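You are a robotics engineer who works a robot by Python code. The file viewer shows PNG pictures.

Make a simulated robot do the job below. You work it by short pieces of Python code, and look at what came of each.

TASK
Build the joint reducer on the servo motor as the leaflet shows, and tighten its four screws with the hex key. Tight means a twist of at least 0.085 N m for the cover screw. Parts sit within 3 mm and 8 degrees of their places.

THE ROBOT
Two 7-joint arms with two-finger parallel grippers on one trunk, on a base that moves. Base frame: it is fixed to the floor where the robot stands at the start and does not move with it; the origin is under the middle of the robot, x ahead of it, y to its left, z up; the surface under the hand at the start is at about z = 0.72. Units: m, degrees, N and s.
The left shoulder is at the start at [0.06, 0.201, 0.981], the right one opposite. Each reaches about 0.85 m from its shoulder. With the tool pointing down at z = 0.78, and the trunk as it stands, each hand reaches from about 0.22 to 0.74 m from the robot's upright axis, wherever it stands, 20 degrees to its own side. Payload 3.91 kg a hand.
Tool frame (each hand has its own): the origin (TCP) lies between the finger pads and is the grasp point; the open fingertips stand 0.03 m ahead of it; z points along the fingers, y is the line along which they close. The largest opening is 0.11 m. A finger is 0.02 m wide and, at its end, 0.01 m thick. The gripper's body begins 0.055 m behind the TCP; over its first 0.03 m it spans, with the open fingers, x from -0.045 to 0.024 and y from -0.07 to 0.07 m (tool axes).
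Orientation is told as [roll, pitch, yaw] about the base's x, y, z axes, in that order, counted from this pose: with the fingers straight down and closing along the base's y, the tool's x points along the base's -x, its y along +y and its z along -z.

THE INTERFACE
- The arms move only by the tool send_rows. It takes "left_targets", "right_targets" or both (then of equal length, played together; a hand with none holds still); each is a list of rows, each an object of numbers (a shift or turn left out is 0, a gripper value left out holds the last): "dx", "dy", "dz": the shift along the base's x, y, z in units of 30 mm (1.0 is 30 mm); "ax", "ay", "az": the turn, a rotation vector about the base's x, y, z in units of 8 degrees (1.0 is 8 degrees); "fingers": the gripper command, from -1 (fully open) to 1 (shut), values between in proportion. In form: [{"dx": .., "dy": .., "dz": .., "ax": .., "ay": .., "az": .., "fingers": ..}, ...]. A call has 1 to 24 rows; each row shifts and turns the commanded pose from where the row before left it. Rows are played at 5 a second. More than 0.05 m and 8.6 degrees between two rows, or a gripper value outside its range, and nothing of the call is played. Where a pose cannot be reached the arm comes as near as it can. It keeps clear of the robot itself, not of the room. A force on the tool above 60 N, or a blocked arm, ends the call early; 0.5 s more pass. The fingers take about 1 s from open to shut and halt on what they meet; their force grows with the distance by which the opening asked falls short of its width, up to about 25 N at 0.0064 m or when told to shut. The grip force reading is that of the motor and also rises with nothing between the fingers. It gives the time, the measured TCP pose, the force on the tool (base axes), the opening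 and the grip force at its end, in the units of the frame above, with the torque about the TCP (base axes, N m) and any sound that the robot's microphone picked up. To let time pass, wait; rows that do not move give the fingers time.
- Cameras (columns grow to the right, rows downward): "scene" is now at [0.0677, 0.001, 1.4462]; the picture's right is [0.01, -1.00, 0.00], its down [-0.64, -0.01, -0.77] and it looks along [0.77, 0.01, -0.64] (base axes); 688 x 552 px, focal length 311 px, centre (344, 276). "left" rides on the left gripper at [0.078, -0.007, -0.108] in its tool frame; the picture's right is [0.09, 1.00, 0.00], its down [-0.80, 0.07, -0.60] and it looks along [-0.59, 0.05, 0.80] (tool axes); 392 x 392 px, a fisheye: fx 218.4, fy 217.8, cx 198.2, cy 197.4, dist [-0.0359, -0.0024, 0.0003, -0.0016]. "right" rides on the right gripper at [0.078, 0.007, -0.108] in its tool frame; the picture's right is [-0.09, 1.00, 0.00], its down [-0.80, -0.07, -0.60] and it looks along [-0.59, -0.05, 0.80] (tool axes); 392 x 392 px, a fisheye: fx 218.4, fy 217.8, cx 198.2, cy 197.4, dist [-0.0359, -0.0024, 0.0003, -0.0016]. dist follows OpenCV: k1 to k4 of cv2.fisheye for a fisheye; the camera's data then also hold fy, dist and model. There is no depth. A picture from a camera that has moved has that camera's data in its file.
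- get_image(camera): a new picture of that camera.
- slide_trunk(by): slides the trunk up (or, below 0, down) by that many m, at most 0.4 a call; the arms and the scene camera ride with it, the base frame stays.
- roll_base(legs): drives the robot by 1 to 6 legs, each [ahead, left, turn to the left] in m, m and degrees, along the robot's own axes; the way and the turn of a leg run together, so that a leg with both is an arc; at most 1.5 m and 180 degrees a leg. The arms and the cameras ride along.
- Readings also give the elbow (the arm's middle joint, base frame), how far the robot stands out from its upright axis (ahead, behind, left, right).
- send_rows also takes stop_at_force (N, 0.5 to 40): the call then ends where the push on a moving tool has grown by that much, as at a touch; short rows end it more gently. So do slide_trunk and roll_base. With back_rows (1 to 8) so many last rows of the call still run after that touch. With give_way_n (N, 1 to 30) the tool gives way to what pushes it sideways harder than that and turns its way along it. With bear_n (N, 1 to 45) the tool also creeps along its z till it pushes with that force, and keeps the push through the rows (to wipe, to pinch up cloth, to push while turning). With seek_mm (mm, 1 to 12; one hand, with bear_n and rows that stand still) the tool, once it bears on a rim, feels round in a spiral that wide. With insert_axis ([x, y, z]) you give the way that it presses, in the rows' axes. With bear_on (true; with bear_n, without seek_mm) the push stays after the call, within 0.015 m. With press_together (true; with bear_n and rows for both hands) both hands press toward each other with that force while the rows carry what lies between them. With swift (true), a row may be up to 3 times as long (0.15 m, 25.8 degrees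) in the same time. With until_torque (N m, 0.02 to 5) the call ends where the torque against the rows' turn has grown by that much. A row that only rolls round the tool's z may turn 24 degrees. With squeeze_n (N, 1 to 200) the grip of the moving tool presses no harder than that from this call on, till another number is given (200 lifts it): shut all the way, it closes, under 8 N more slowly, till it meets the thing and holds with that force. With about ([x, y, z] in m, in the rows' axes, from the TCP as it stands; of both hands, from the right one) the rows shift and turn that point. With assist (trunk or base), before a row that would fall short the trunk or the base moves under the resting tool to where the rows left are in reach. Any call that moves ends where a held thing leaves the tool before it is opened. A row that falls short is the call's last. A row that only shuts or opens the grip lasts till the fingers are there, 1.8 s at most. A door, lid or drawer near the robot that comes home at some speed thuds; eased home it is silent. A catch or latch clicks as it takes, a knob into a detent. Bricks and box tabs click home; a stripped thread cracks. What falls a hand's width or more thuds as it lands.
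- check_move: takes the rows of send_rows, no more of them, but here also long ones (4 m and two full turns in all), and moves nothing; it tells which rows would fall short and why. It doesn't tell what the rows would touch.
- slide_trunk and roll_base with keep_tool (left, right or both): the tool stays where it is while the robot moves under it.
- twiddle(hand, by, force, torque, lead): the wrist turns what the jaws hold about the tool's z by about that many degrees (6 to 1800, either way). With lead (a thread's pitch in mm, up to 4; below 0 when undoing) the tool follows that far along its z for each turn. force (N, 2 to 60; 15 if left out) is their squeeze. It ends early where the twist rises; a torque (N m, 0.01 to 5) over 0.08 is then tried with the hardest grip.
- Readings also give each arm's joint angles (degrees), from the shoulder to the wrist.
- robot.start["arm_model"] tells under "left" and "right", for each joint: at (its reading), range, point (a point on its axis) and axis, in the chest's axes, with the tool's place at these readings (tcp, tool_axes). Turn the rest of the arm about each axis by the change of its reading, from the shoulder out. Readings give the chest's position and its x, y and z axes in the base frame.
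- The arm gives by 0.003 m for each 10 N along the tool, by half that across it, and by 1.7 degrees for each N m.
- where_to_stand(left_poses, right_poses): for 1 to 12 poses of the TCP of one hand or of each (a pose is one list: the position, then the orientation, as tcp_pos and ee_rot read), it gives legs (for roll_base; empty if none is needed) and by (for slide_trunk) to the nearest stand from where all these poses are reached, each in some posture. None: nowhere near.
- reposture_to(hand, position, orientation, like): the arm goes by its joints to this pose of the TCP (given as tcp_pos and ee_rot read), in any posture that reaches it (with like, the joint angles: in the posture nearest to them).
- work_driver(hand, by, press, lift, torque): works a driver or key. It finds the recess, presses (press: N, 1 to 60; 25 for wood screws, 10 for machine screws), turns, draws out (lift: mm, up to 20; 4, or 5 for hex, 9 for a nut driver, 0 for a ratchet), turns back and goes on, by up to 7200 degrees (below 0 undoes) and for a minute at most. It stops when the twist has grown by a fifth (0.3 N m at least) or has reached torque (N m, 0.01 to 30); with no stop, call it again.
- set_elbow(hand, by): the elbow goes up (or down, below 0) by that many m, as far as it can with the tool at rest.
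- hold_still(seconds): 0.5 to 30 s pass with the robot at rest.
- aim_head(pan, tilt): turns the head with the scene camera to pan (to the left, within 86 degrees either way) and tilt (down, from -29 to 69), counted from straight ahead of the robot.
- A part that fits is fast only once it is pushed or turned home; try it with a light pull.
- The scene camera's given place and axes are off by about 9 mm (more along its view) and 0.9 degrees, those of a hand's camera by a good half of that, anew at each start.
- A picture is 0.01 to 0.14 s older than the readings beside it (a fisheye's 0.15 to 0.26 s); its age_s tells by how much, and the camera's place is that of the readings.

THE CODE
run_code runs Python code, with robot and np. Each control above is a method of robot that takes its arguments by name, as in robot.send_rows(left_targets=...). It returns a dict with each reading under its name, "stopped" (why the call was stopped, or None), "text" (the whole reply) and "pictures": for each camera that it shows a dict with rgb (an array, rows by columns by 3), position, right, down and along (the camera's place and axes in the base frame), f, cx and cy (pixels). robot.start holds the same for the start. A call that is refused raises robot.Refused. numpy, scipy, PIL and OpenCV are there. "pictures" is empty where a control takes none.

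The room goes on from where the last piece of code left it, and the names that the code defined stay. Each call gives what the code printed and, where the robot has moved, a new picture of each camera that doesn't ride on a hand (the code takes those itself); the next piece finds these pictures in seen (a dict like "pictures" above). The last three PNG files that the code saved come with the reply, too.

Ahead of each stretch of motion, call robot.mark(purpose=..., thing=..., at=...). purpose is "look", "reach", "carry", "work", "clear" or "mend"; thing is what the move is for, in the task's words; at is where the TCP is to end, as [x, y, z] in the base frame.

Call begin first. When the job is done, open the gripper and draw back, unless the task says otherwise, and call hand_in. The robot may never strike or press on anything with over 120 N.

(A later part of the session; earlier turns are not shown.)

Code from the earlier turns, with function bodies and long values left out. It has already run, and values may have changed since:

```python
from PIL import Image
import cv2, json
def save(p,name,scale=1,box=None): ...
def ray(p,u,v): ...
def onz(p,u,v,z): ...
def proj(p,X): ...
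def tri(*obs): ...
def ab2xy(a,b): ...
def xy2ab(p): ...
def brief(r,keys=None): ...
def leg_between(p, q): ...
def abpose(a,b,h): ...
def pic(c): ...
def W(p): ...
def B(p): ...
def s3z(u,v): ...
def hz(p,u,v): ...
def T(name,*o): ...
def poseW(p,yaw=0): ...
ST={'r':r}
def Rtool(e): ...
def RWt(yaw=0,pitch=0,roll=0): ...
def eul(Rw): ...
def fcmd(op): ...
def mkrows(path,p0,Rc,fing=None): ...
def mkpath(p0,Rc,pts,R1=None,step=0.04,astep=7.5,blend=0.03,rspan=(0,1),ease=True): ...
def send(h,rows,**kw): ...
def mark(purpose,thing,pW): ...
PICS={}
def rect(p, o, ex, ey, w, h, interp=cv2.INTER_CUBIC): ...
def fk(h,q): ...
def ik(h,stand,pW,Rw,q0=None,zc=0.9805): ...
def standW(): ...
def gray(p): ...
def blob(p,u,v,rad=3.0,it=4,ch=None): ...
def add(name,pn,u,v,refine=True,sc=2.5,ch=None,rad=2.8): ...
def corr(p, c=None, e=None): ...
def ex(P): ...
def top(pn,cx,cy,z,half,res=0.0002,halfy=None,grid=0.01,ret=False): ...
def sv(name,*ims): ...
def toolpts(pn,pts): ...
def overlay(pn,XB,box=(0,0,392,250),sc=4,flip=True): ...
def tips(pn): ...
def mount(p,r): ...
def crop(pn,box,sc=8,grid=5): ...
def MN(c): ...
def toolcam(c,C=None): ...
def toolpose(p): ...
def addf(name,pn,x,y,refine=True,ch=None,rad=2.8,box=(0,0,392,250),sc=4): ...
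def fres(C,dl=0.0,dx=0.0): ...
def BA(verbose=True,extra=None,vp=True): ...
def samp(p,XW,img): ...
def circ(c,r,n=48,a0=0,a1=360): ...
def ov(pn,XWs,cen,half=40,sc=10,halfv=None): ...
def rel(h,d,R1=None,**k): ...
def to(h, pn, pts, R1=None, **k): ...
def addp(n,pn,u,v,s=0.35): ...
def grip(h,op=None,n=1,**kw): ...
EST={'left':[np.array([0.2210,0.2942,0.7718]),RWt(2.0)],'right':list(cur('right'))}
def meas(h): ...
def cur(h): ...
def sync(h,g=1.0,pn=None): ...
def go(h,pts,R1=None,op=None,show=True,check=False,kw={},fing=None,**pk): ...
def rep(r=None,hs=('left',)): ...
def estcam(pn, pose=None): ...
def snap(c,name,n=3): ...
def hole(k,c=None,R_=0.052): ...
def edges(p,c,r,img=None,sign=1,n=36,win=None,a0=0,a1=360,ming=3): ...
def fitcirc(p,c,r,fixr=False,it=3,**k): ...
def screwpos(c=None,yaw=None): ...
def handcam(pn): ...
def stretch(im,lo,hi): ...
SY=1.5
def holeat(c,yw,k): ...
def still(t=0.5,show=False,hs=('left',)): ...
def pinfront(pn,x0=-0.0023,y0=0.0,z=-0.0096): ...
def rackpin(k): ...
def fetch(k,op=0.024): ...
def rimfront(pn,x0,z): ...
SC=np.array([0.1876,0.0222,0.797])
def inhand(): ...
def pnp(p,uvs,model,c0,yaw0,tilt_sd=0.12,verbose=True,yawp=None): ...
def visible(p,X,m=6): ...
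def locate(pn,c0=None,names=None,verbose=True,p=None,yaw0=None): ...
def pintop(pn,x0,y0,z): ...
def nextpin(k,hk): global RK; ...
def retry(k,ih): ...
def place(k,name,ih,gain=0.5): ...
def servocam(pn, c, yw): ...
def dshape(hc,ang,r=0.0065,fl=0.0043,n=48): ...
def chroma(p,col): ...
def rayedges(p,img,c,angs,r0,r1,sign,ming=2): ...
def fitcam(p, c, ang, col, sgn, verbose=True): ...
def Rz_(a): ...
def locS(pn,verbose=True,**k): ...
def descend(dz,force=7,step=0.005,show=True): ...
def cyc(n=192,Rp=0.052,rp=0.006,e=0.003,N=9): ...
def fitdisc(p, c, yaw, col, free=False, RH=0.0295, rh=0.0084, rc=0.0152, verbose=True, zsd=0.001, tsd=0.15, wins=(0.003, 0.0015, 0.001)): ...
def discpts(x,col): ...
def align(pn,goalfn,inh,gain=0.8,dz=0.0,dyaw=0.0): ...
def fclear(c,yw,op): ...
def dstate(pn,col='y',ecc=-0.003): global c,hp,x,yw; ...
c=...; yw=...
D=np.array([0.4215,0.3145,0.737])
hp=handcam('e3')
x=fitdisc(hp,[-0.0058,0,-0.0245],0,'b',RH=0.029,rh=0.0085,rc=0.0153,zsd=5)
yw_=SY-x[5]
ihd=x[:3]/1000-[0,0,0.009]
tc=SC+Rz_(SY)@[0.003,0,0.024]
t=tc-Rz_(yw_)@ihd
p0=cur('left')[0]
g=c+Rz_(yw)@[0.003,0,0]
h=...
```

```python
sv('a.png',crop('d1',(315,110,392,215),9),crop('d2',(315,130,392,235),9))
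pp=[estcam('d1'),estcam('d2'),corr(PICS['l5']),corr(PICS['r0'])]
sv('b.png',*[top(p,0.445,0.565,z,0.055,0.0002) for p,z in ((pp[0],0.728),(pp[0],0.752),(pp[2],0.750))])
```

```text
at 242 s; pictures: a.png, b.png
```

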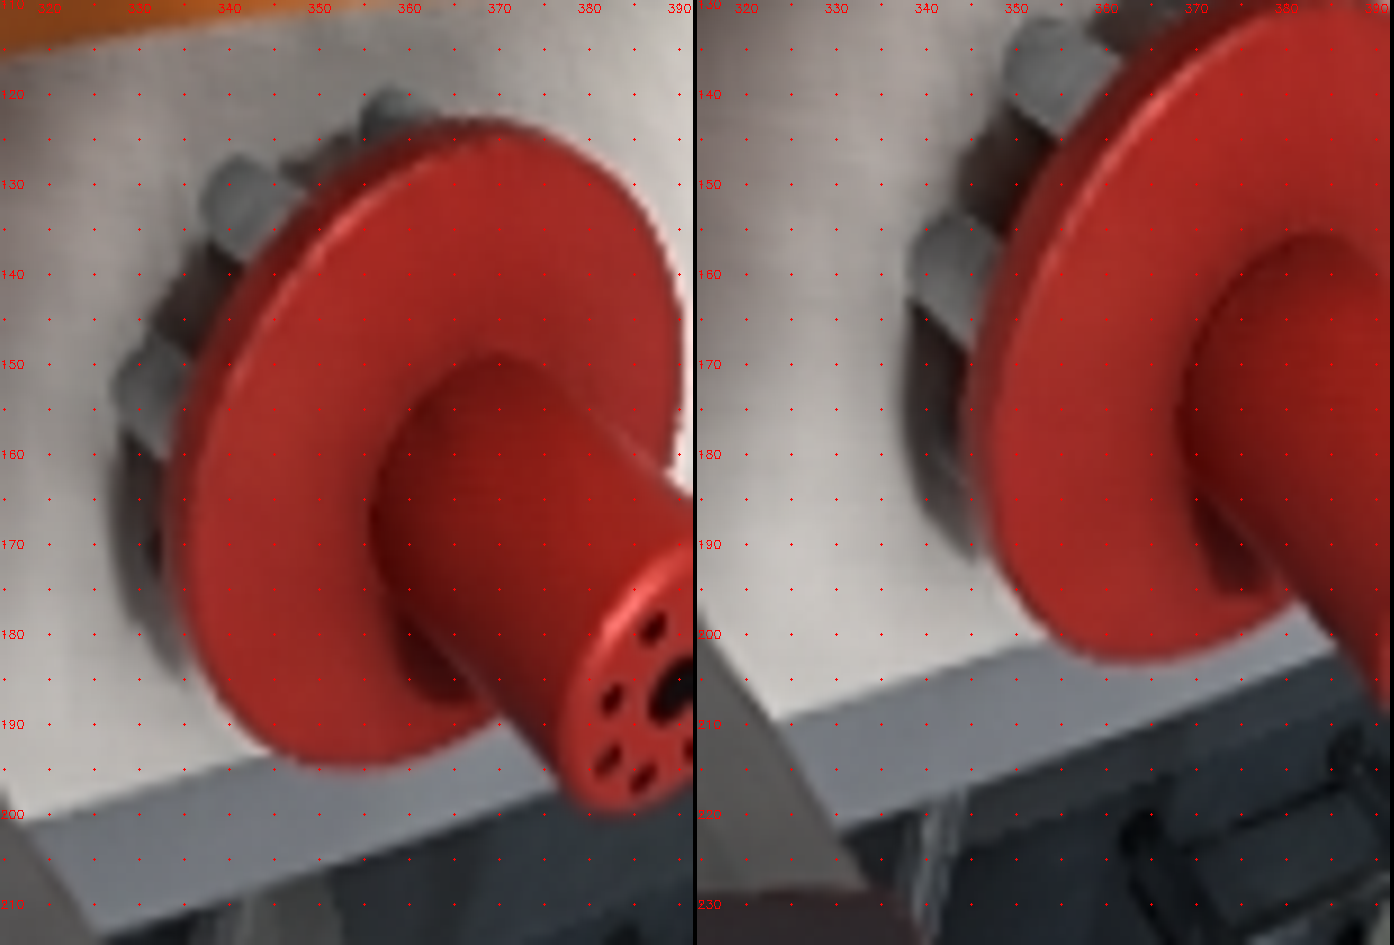

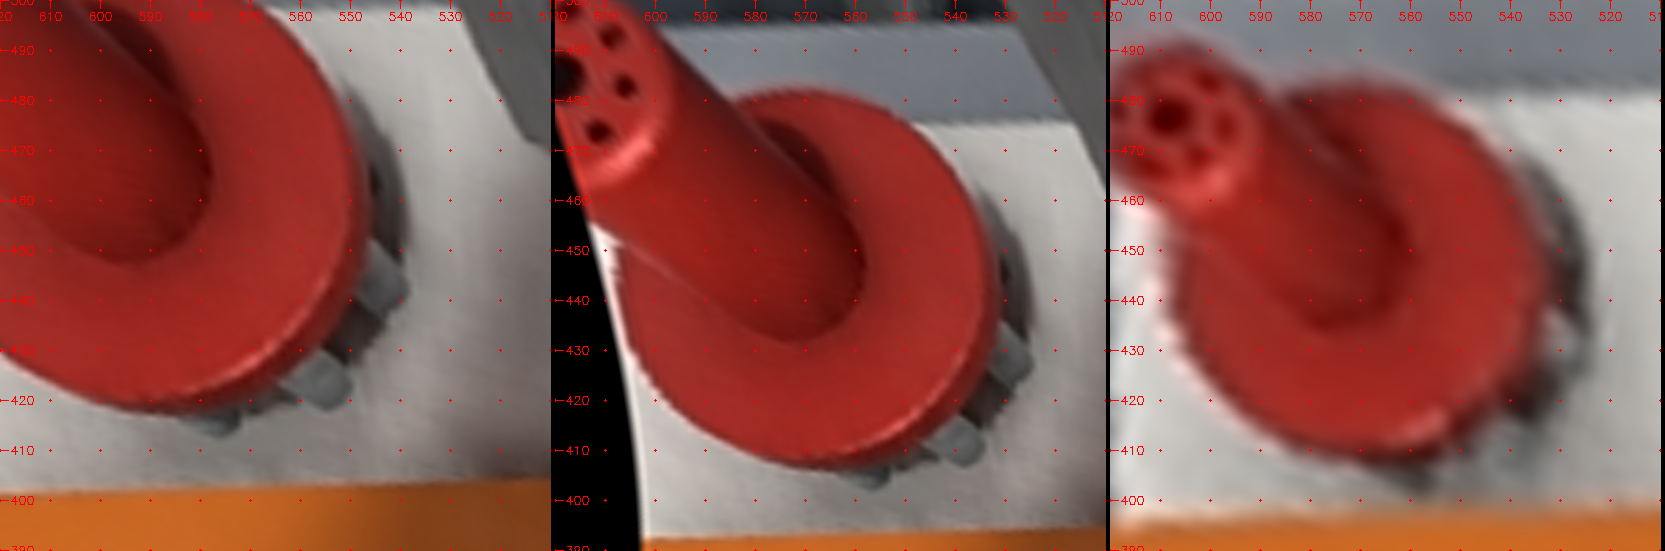

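```python
def unwrap(p,c,r,a0,a1,z0,z1,da=0.1,dz=0.00005):
    A=np.radians(np.arange(a0,a1,da)); Z=np.arange(z1,z0,-dz)
    X=np.stack([c[0]+r*np.cos(A)[None]+0*Z[:,None],c[1]+r*np.sin(A)[None]+0*Z[:,None],Z[:,None]+0*A[None]],-1)
    uv=proj(p,B(X.reshape(-1,3))).reshape(len(Z),len(A),2).astype(np.float32)
    im=cv2.remap(p['rgb'],uv[...,0],uv[...,1],cv2.INTER_CUBIC)
    for a in range(int(a0//5*5+5),int(a1),5):
        j=int((a-a0)/da); cv2.line(im,(j,0),(j,10),(0,255,0),1); cv2.line(im,(j,im.shape[0]-10),(j,im.shape[0]),(0,255,0),1); cv2.putText(im,str(a),(j-12,24),0,0.4,(0,255,0),1)
    return im
ims=[]
for pn in ('d1','d2'):
    p=estcam(pn)
    # far half of the flange's top edge is the silhouette
    o=fitcirc(p,[0.4465,0.5725,0.750],0.038,img=chroma(p,'r'),sign=-1,n=60,win=0.003,a0=-30,a1=170); print(pn,o)
    o2=fitcirc(p,[0.4465,0.5725,0.745],0.038,img=chroma(p,'r'),sign=-1,n=60,win=0.003,a0=150,a1=310); print(pn,o2)
    im=unwrap(p,o2[0],0.029,150,290,0.718,0.748)
    ims.append(stretch(im,20,170))
Image.fromarray(np.vstack(ims)).save('a.png')
```

```text
d1 (array([0.44685542, 0.57276096, 0.75      ]), np.float64(0.03740595712918884), 0.11460395069239837, 45)
d1 (array([0.44527156, 0.57100427, 0.745     ]), np.float64(0.035625636829175016), 0.15437672358024834, 56)
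d2 (array([0.44561304, 0.57173976, 0.75      ]), np.float64(0.037943381494649965), 0.1292809220443443, 24)
d2 (array([0.44513463, 0.56951251, 0.745     ]), np.float64(0.035541115825032346), 0.15818657340819514, 50)
at 242 s; pictures: a.png
```

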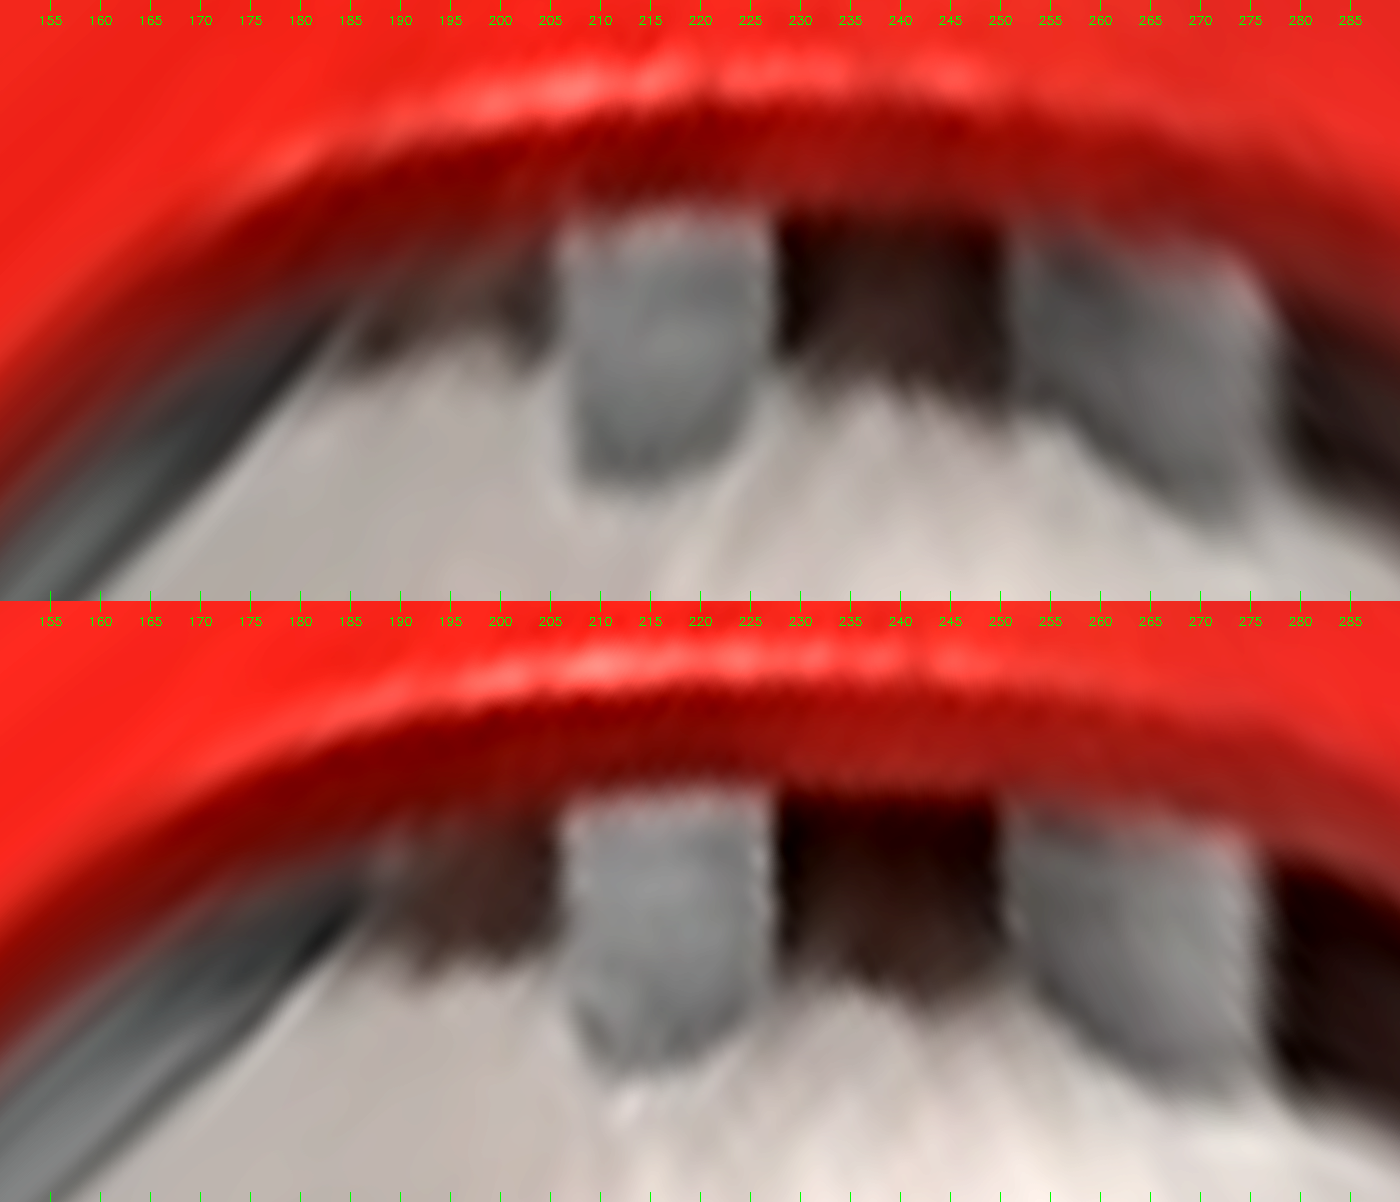

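```python
p0,Rc=cur('left'); mark('clear','the blue disc',p0+[0,0,0.04])
r=send('left',[dict(fingers=fcmd(0.105))])
P=np.array([0.4465,0.5720]); yw_=-8.5
mark('reach','the red output',[*P,0.791])
go('left',[[p0[0]+0.001,p0[1],0.885],[0.31,0.25,0.885],[*P,0.86],[*P,0.828]],RWt(yw_),fing=lambda q:fcmd(0.105 if q[2]<0.865 and q[1]<0.1 else 0.044),blend=0.02,rspan=(0.1,0.9))
still(); snap('left','o1',3); sync('left',0.3); sync('left',0.3,'o1'); PICS['o1']['est']=cur('left')
print(cur('left')[0]*1000,ST['r']['left_joint angles'])
p=estcam('o1')
of=fitcirc(p,[*P,0.750],0.0375,img=chroma(p,'r'),sign=-1,n=72,win=0.004); print(of)
sv('a.png',ov(p,[circ(of[0],0.0375),circ([*of[0][:2],0.788],0.015),circ([*of[0][:2],0.750],0.015)],of[0]+[0,0,0.02],70,8))
```

```text
t=247.6 left [449.  572.1 828.5] [-0.2  0.  -8.5] F [-0.1  0.1  0.2] T [-0.01  0.01  0.02] open 0.0438 g 0.2
   meas-cmd [2.5 0.1 0.5]
[447.04079341 571.85944856 827.85784777] [41.5, 52.2, -14.5, 38.2, -1.4, 75.1, -22.2]
(array([0.44534414, 0.57163204, 0.75      ]), np.float64(0.03711319185738609), 0.14057101021687113, 70)
at 248 s; pictures: scene, a.png
```

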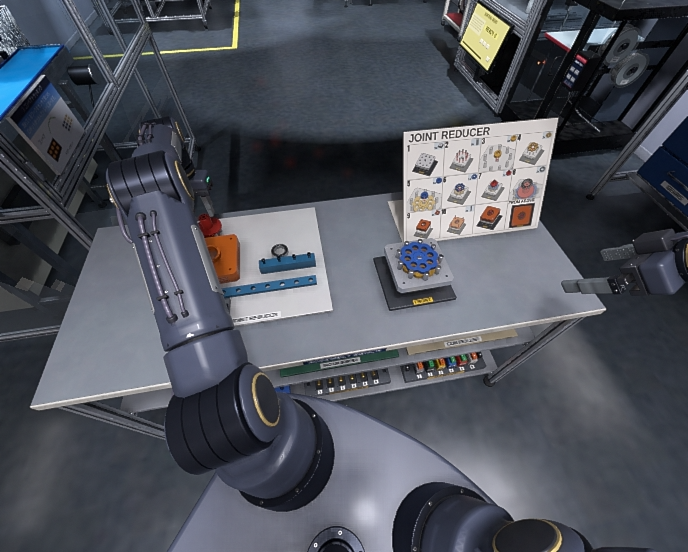

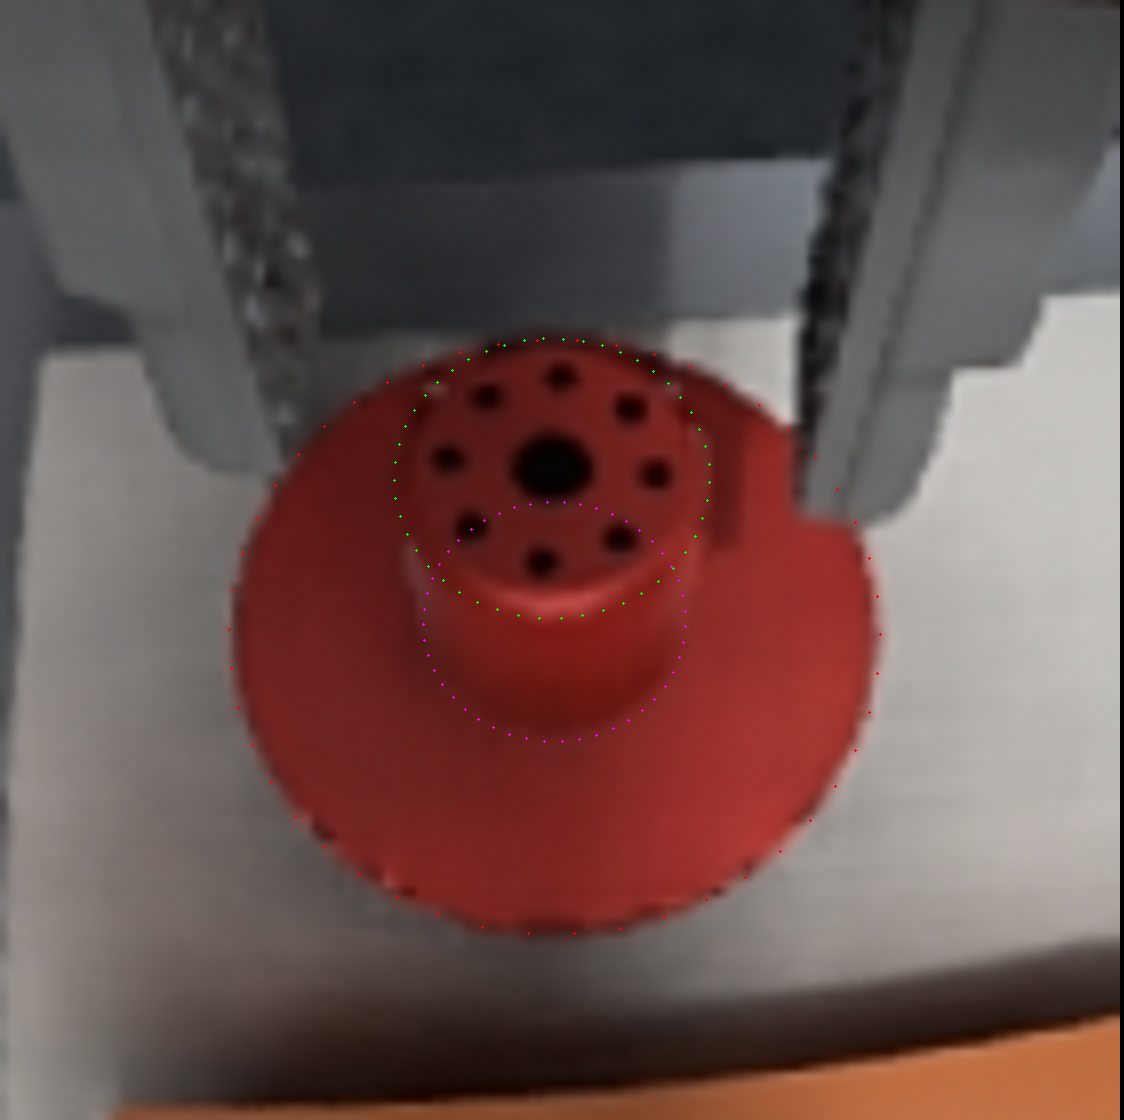

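```python
def fithub(p,c,yaw):
    img=p['rgb'][...,0].astype(float)
    o=fitcirc(p,c,0.004,img=img,win=0.0028); c=o[0]; P=[]
    for k in range(8):
        q=fitcirc(p,c+Rz_(yaw+45*k)@[0.010,0,0],0.0015,img=img,win=0.0013,n=24,ming=1)
        P.append(q[0] if q else np.full(3,np.nan))
    P=np.array(P); cc=np.nanmean(P,0); d=P-cc
    an=(np.degrees(np.arctan2(d[:,1],d[:,0]))-45*np.arange(8)-yaw+180)%360-180+yaw
    print('hub',(c*1000).round(2),(cc*1000).round(2),'R %.2f'%(np.nanmean(np.linalg.norm(d,axis=1))*1000),'yaw %.2f sd %.2f'%(np.nanmean(an),np.nanstd(an)))
    return cc,np.nanmean(an)
cc,an=fithub(p,[0.4458,0.5717,0.789],-8.5)
go('left',[0.4457,0.5716,0.792],step=0.015)
grip('left'); still(); snap('left','o2',3); hp=handcam('o2'); print(toolpose('o2')[0]*1000)
for z in (-0.003,-0.005): fithub(hp,[0,0,z],0)
for z in (-0.041,-0.043): print(fitcirc(hp,[0,0,z],0.037,img=chroma(hp,'r'),sign=-1,n=72,win=0.004))
sv('a.png',ov(hp,[circ([0,0,-0.042],0.037),circ([0,0,-0.003],0.015)],[0,0,-0.03],70,8))
```

```text
hub [445.42 571.55 789.  ] [445.45 571.58 789.  ] R 9.90 yaw -8.22 sd 0.24
t=249.3 left [445.  570.9 791.7] [-0.3  0.1 -8.3] F [-0.1  0.5 -0.6] T [-0.01  0.02 -0.01] open 0.0438 g 0.1
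   meas-cmd [-0.7 -0.7 -0.3]
t=250.2 left [444.9 570.3 791.7] [-0.2  0.1 -8.8] F [0.4 0.1 0.4] T [ 0.07 -0.01  0.  ] open 0.0293 g 24.8
[445.21083606 569.94687143 790.71505295]
hub [ 0.75  0.1  -3.  ] [ 0.77  0.15 -3.  ] R 9.88 yaw 0.70 sd 0.42
hub [ 2.1   0.26 -5.  ] [ 2.13  0.3  -5.  ] R 10.06 yaw 0.70 sd 0.42
(array([ 3.42598865e-05,  1.09669707e-04, -4.10000000e-02]), np.float64(0.036851907333892577), 0.15448378951940747, 56)
(array([ 0.00102424,  0.00022464, -0.043     ]), np.float64(0.03733331510575939), 0.14577049118845764, 55)
at 251 s; pictures: scene, a.png
```

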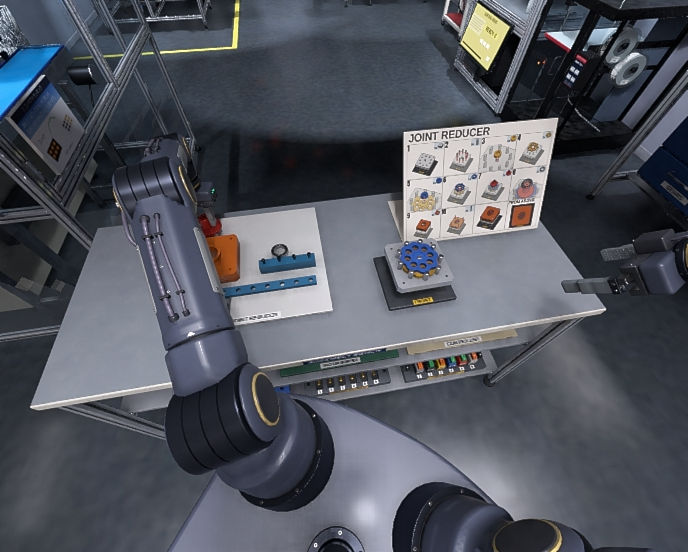

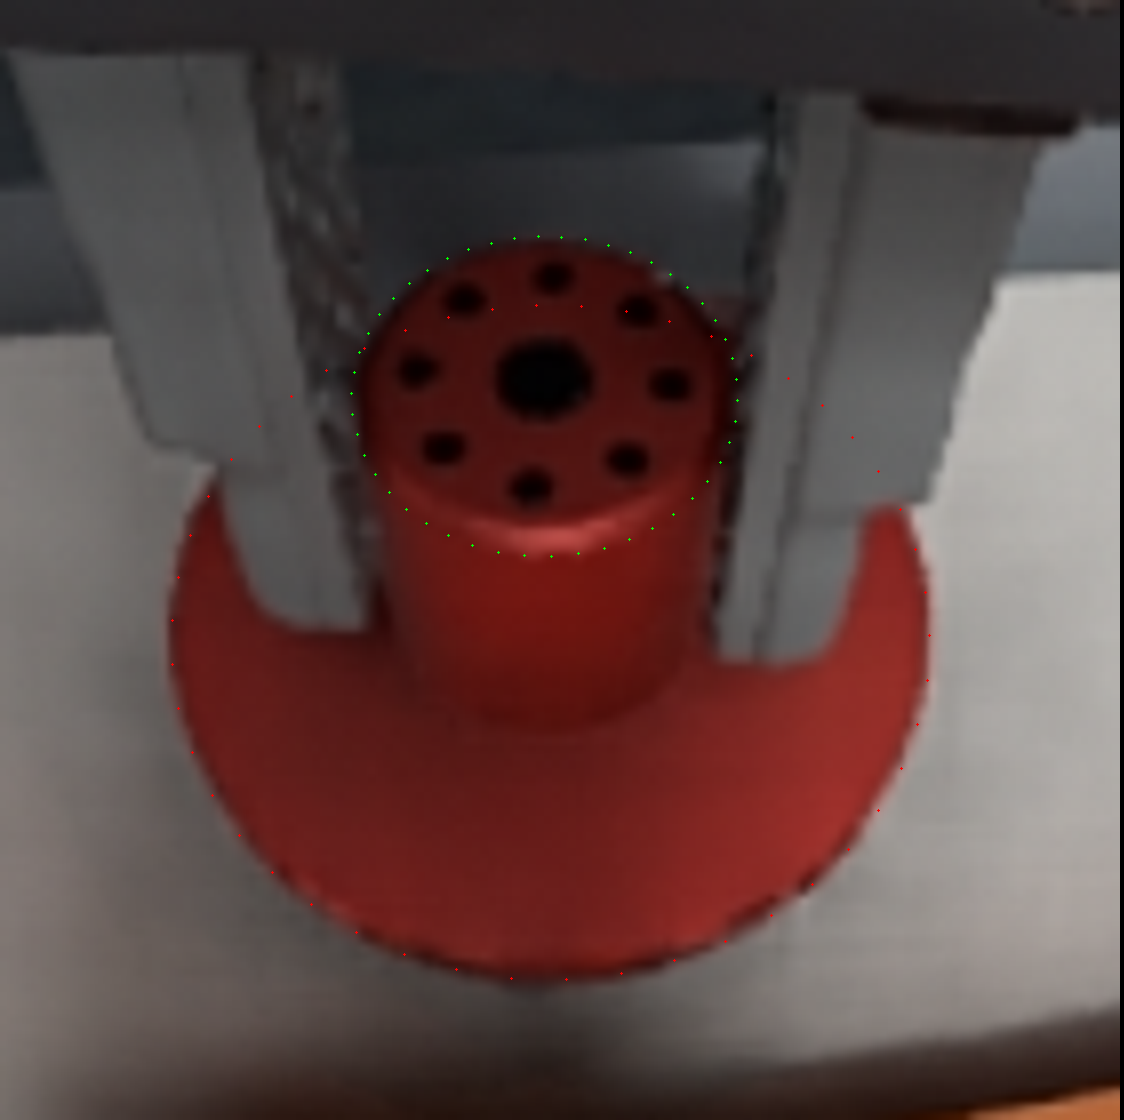

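```python
iho=np.array([0.0012,0.0001,-0.0635]); yw_=1.1
EST['left'][1]=RWt(-8.6,0.1,-0.2)
t=SC+[0,0,0.018]-Rz_(yw_)@iho; p0=cur('left')[0]
mark('carry','the red output',t-[0,0,0.017])
go('left',[[p0[0],p0[1],0.865],[0.33,0.3,0.90],[t[0]+0.04,t[1]+0.09,0.905],[t[0],t[1],0.905],t+[0,0,0.004]],RWt(yw_),blend=0.025,rspan=(0.1,0.9))
still(); snap('left','o3',3); c,yw=locS('o3'); print('servo in hand',c*1000,yw); hp=handcam('o3'); cc,an=fithub(hp,[0.0012,0,-0.0037],0.7)
snap('right','rr',3)
sv('a.png',ov(hp,[circ([0.0012,0,-0.043],0.0372)],c,110,6,85),ov('rr',[],SC+[0,0,0.03],40,10))
```

```text
t=255.6 left [187.1  21.9 881. ] [-0.3 -0.1  1. ] F [-1.2 -0.4 -2.2] T [-0.04 -0.01  0.  ] open 0.0293 g 25.1
   meas-cmd [ 0.7 -0.2 -1.5]
pnp [ 9.000e-02  8.600e-01 -8.534e+01  0.000e+00  1.000e-02  3.900e-01] max res px 0.13 ['sFL', 'sFR', 'sBR']
servo in hand [  0.09319247   0.86305088 -85.33807644] 0.39384644820511355
hub [ 1.23  0.16 -3.7 ] [ 1.24  0.2  -3.7 ] R 9.94 yaw 0.76 sd 0.39
at 256 s; pictures: scene
```

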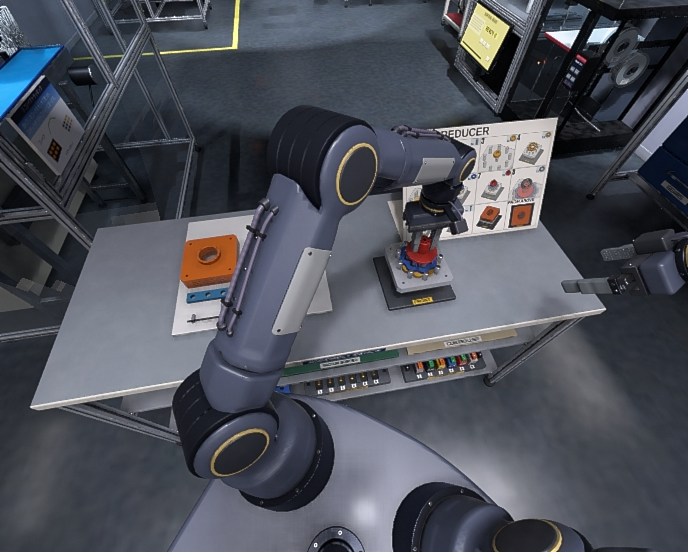

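```python
align('o3',c,iho,0.6,-0.002)
descend(0.027,force=5,step=0.003)
snap('left','o4',2); c,yw=locS('o4'); h=(iho[2]-c[2])*1000; print('pin ends over plate %.1f'%h,(c-iho)[:2]*1000,yw)
if h>5:
    r=robot.send_rows(left_targets=[{}]*4,bear_n=6,seek_mm=1.5); ST['r']=r; rep(r); sync('left')
    snap('left','o4',2); c,yw=locS('o4'); h=(iho[2]-c[2])*1000; print('pin ends over plate %.1f'%h,(c-iho)[:2]*1000,yw)
hp=handcam('o4'); cc,an=fithub(hp,[0.0012,0,-0.0037],0.7)
snap('right','rr',3)
sv('o.png',ov(hp,[],c,110,5,85),ov('rr',[],SC+[0,0,0.03],40,10))
```

```text
STOPPED: stopped in row 10 (left hand): the force on the tool changed by as much as was asked; the commanded pose now lies on the row's line, as far along as the tool got
t=259.1 left [188.   22.5 861.9] [0.  0.1 1.2] F [ 0.3  0.4 -0.7] T [ 0.03 -0.02 -0.02] open 0.0293 g 25.1
  >> stopped in row 10 (left hand): the force on the tool changed by as much as was asked; the commanded pose now lies on the row's line, as far along as the tool got
pnp [ 8.700e-01  3.000e-02 -6.468e+01 -1.000e-02  0.000e+00  4.700e-01] max res px 0.02 ['sFL', 'sFR']
pin ends over plate 1.2 [-0.32714872 -0.0658397 ] 0.4668156853821379
hub [ 1.24  0.17 -3.7 ] [ 1.26  0.19 -3.7 ] R 9.95 yaw 0.58 sd 0.26
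at 259 s; pictures: scene, o.png
```

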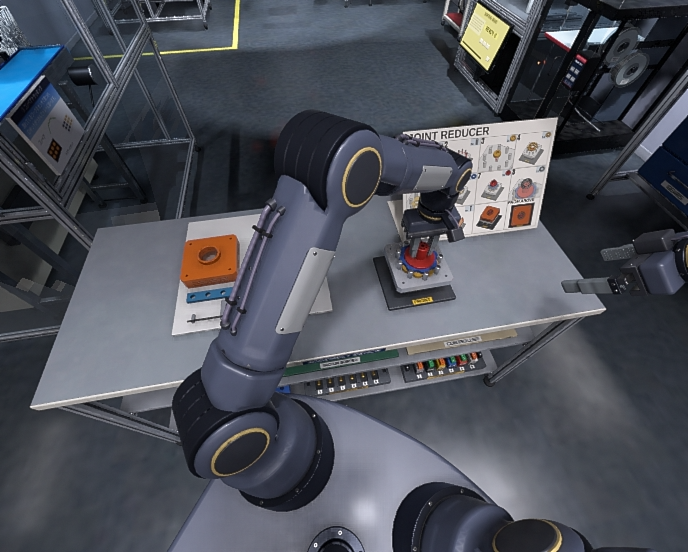

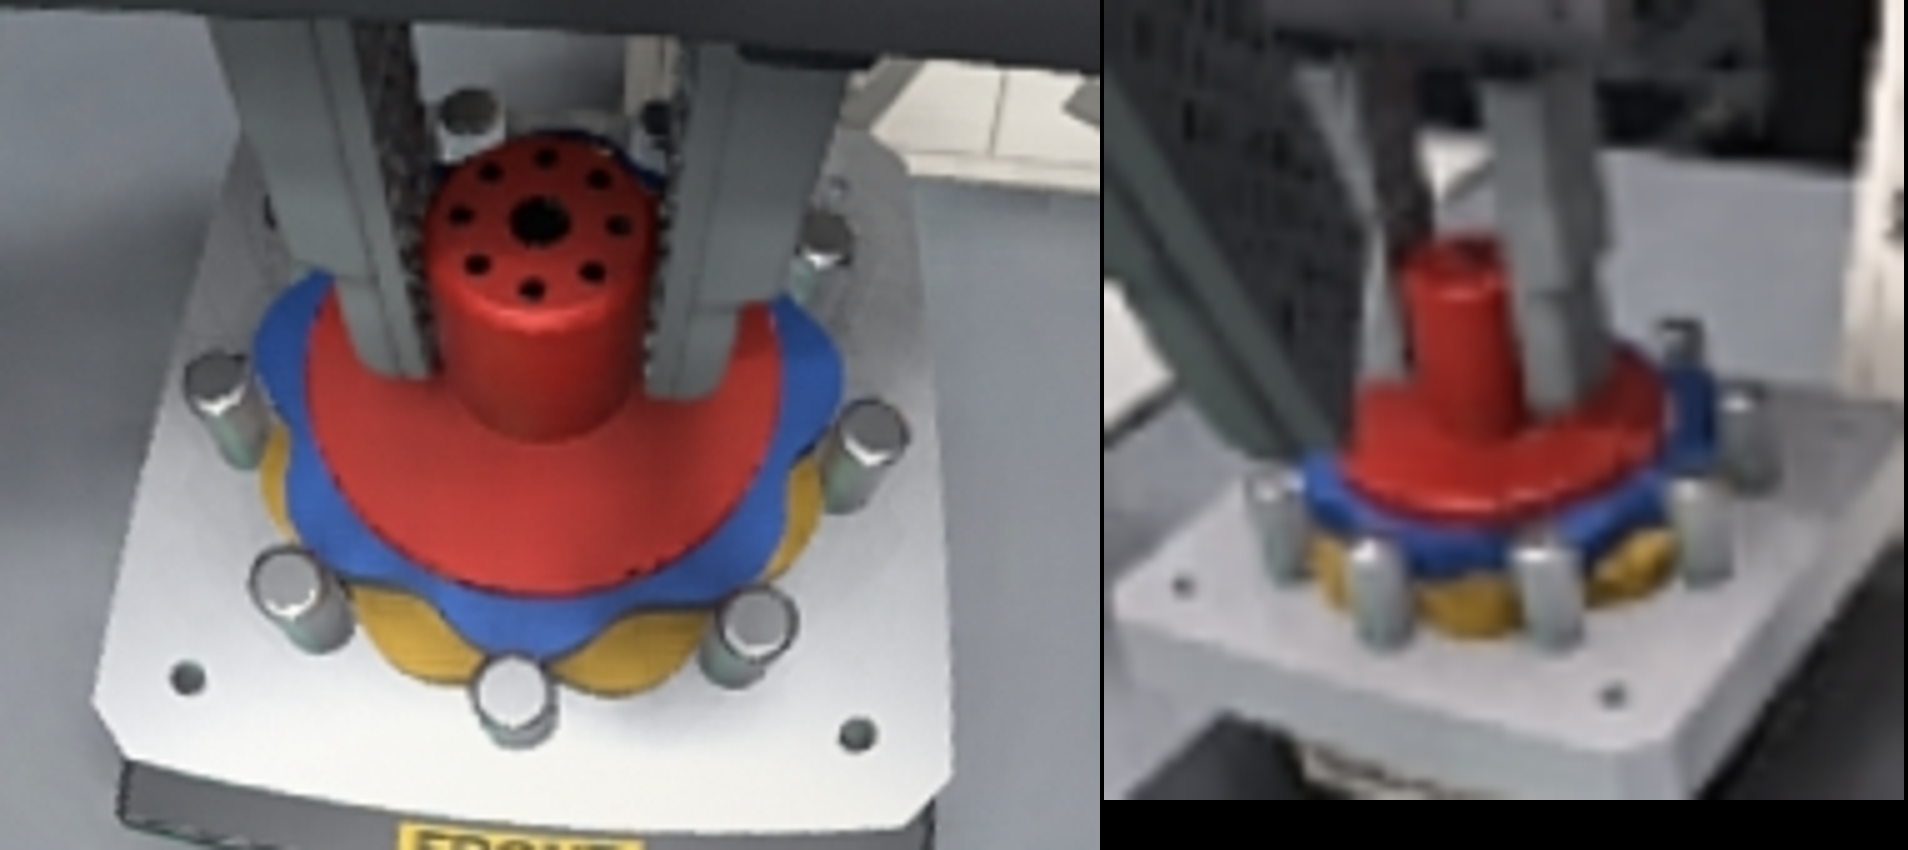

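```python
p=estcam('d1'); o=fitcirc(p,[0.331,0.371,0.737],0.0235,sign=0,n=72,win=0.004); print(o)
sv('b.png',top(p,0.331,0.371,0.737,0.035,0.0001,grid=0.005),top(estcam('e1'),0.31,0.36,0.737,0.05,0.00015,halfy=0.08))
p0,Rc=cur('left'); mark('clear','the red output',p0+[0,0,0.04])
r=send('left',[dict(fingers=fcmd(0.042))])
P=np.array([0.331,0.371]); yw_=1.1
mark('reach','the bearing',[*P,0.762])
go('left',[[p0[0],p0[1],0.91],[0.25,0.17,0.90],[*P,0.84],[*P,0.781]],RWt(yw_),fing=lambda q:fcmd(0.042 if q[2]<0.9 and q[1]<0.1 else 0.060),blend=0.02)
still(); snap('left','g1',3); sync('left',0.3); sync('left',0.3,'g1'); PICS['g1']['est']=cur('left')
print(cur('left')[0]*1000)
sv('a.png',top(estcam('g1'),0.331,0.371,0.737,0.035,0.0001,grid=0.005),ov(estcam('g1'),[],[0.3,0.371,0.737],110,5,70))
```

```text
(array([0.33086719, 0.36902077, 0.737     ]), np.float64(0.021889684672178413), 0.06979444705360222, 72)
t=263.1 left [332.5 370.8 780.9] [-0.1 -0.1  1. ] F [-0.2  0.  -0.7] T [ 0.03  0.03 -0.04] open 0.0596 g 0.1
   meas-cmd [ 1.5 -0.2 -0.1]
[331.83525526 371.08071917 779.94336635]
at 264 s; pictures: scene, b.png, a.png
```

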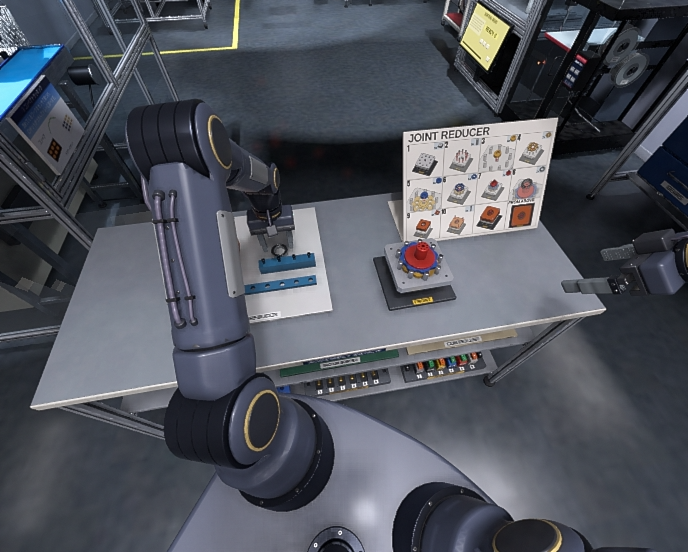

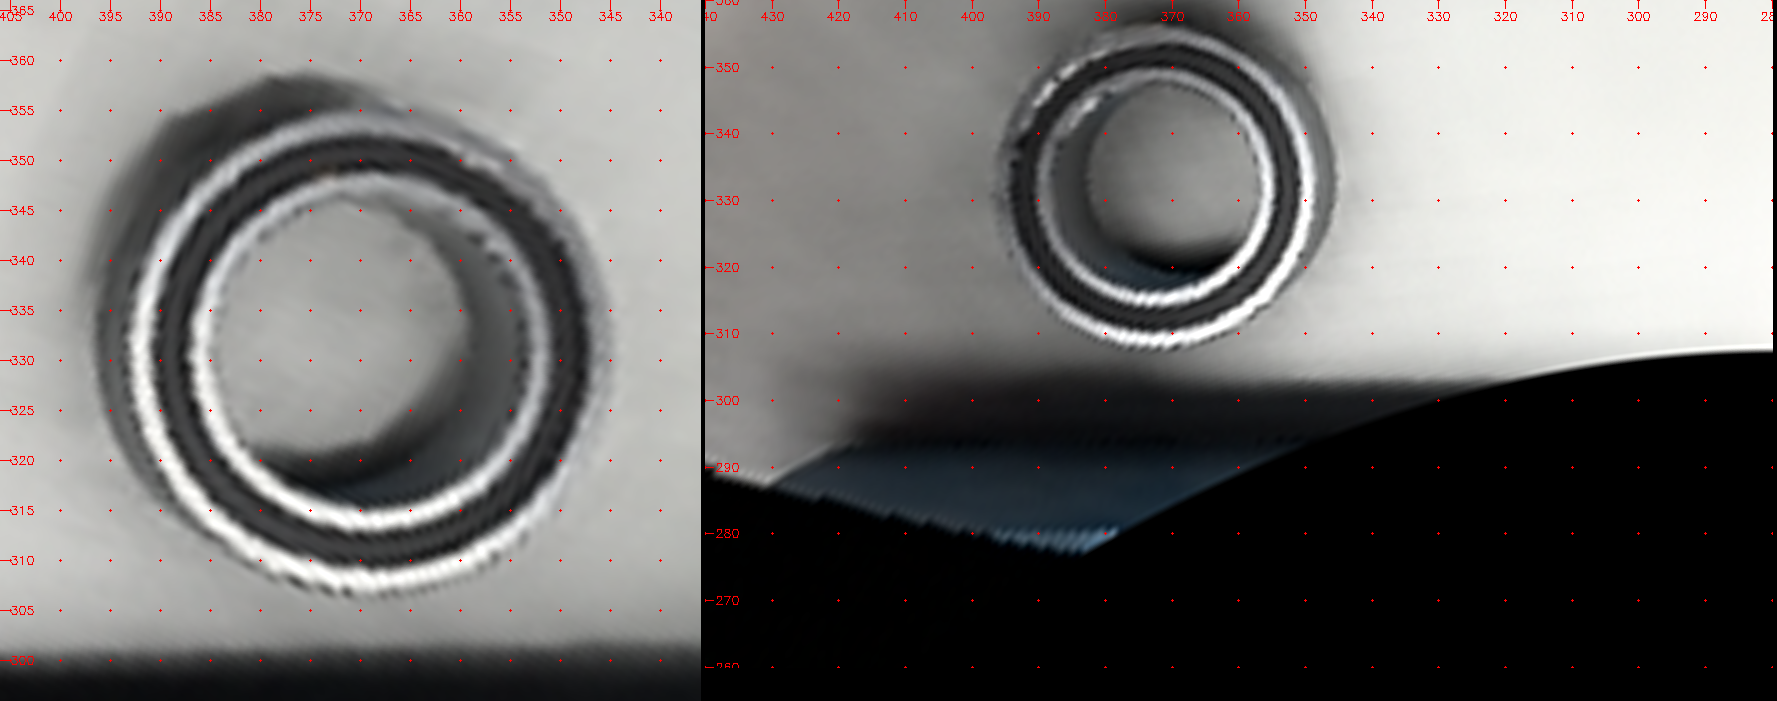

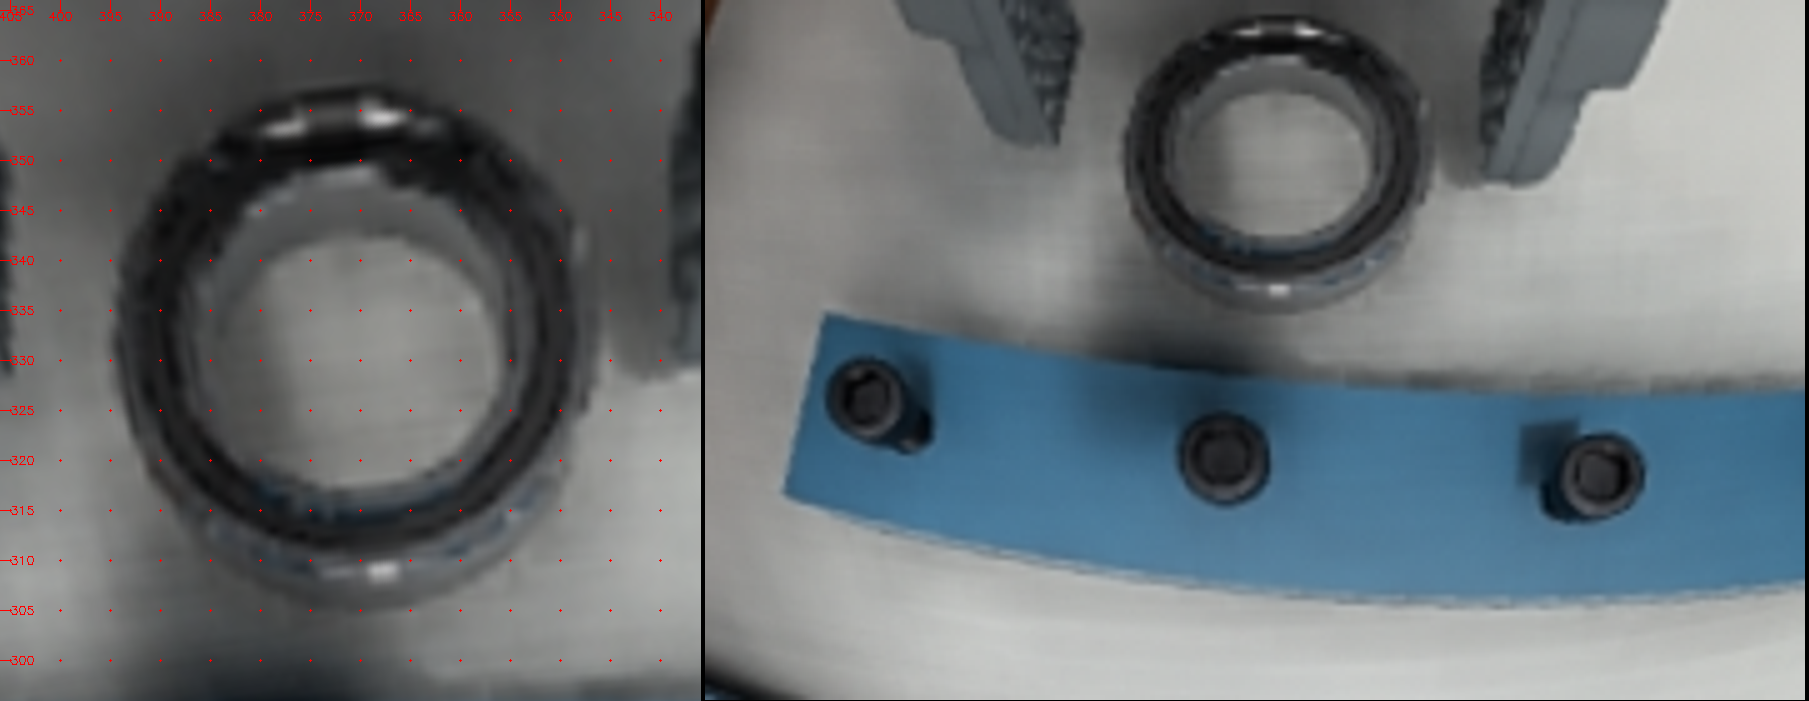

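```python
go('left',[0.3318,0.3707,0.7608],step=0.008)
grip('left'); still(); snap('left','g2',4); hp=handcam('g2'); print(toolpose('g2')[0]*1000)
sv('a.png',stretch(top(hp,0,0,-0.0225,0.03,0.00007,grid=0.005),0,170),stretch(ov(hp,[],[0,0,-0.025],50,8),0,170))
```

```text
t=265.2 left [331.1 371.2 759.7] [-0.1 -0.2  1. ] F [-0.2 -0.1 -0.1] T [-0.03 -0.02  0.  ] open 0.0596 g 0.0
   meas-cmd [-0.7  0.5 -1.1]
t=266.5 left [331.  371.3 759.9] [ 0.  -0.1  1.1] F [0.1 1.2 1.5] T [ 0.06 -0.08  0.  ] open 0.0471 g 25.2
[330.77825766 372.01213541 760.76154192]
at 267 s; pictures: scene, a.png
```

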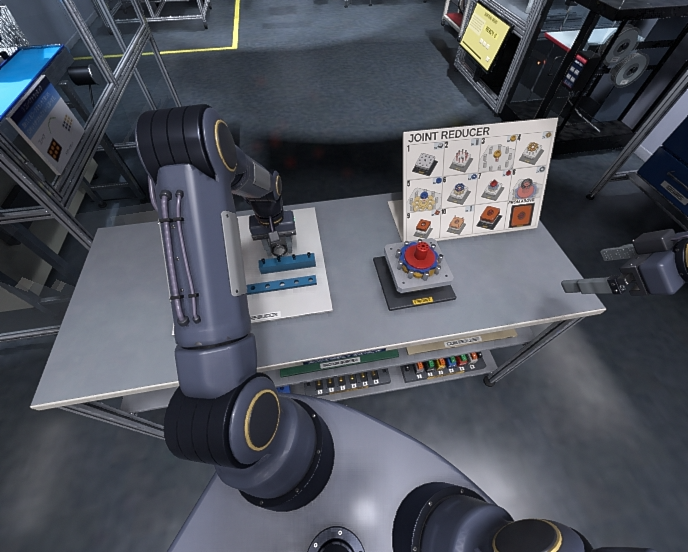

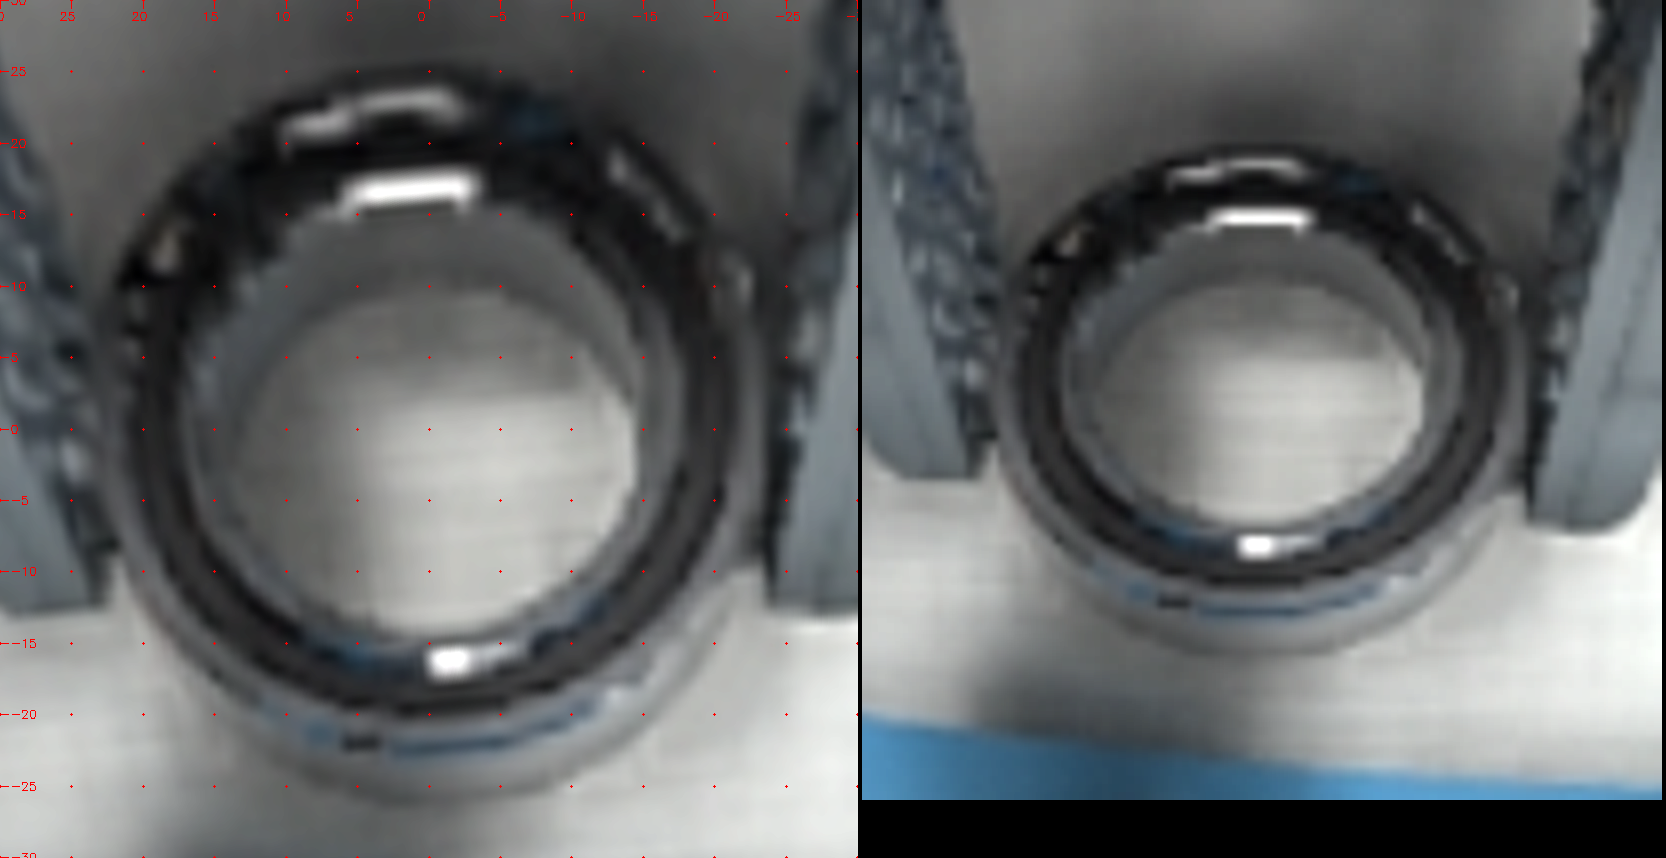

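```python
ihb=np.array([0.0009,0.0,-0.032])
t=SC+[0,0,0.061]-Rz_(yw_)@ihb; p0=cur('left')[0]
mark('carry','the bearing',t-[0,0,0.038])
go('left',[[p0[0],p0[1],0.835],[0.24,0.16,0.912],[t[0],t[1],0.912],t+[0,0,0.004]],blend=0.025)
still(); snap('left','g3',3); c,yw=locS('g3'); print('servo in hand',c*1000,yw); hp=handcam('g3')
oh=fitcirc(hp,c+[0,0,0.061],0.004,img=hp['rgb'][...,0].astype(float),win=0.002); print('hub hole',oh)
of=fitcirc(hp,c+[0,0,0.0225],0.0372,img=chroma(hp,'r'),sign=-1,n=72,win=0.003); print('flange',of)
sv('a.png',ov(hp,[circ(c+[0,0,0.061],0.004),circ(c+[0,0,0.0225],0.0372),circ([0.0009,0,-0.023],0.015)],c+[0,0,0.03],100,7,75))
```

```text
t=270.4 left [185.9  21.5 895.7] [-0.1  0.   1.1] F [ 0.6 -0.  -0.6] T [-0.01 -0.    0.04] open 0.0471 g 24.8
   meas-cmd [-0.8 -0.7  1.7]
pnp [  2.29   0.71 -98.47  -0.    -0.     0.46] max res px 0.00 ['sFL', 'sFR']
servo in hand [  2.29469151   0.70709176 -98.47003125] 0.45663306982997953
hub hole (array([ 0.00219687,  0.00077848, -0.03747003]), np.float64(0.0035918629869779806), 0.08683472360934816, 36)
flange (array([ 0.00189176,  0.00078553, -0.07597003]), np.float64(0.037261789986156445), 0.1171010503638095, 62)
at 271 s; pictures: scene, a.png
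```

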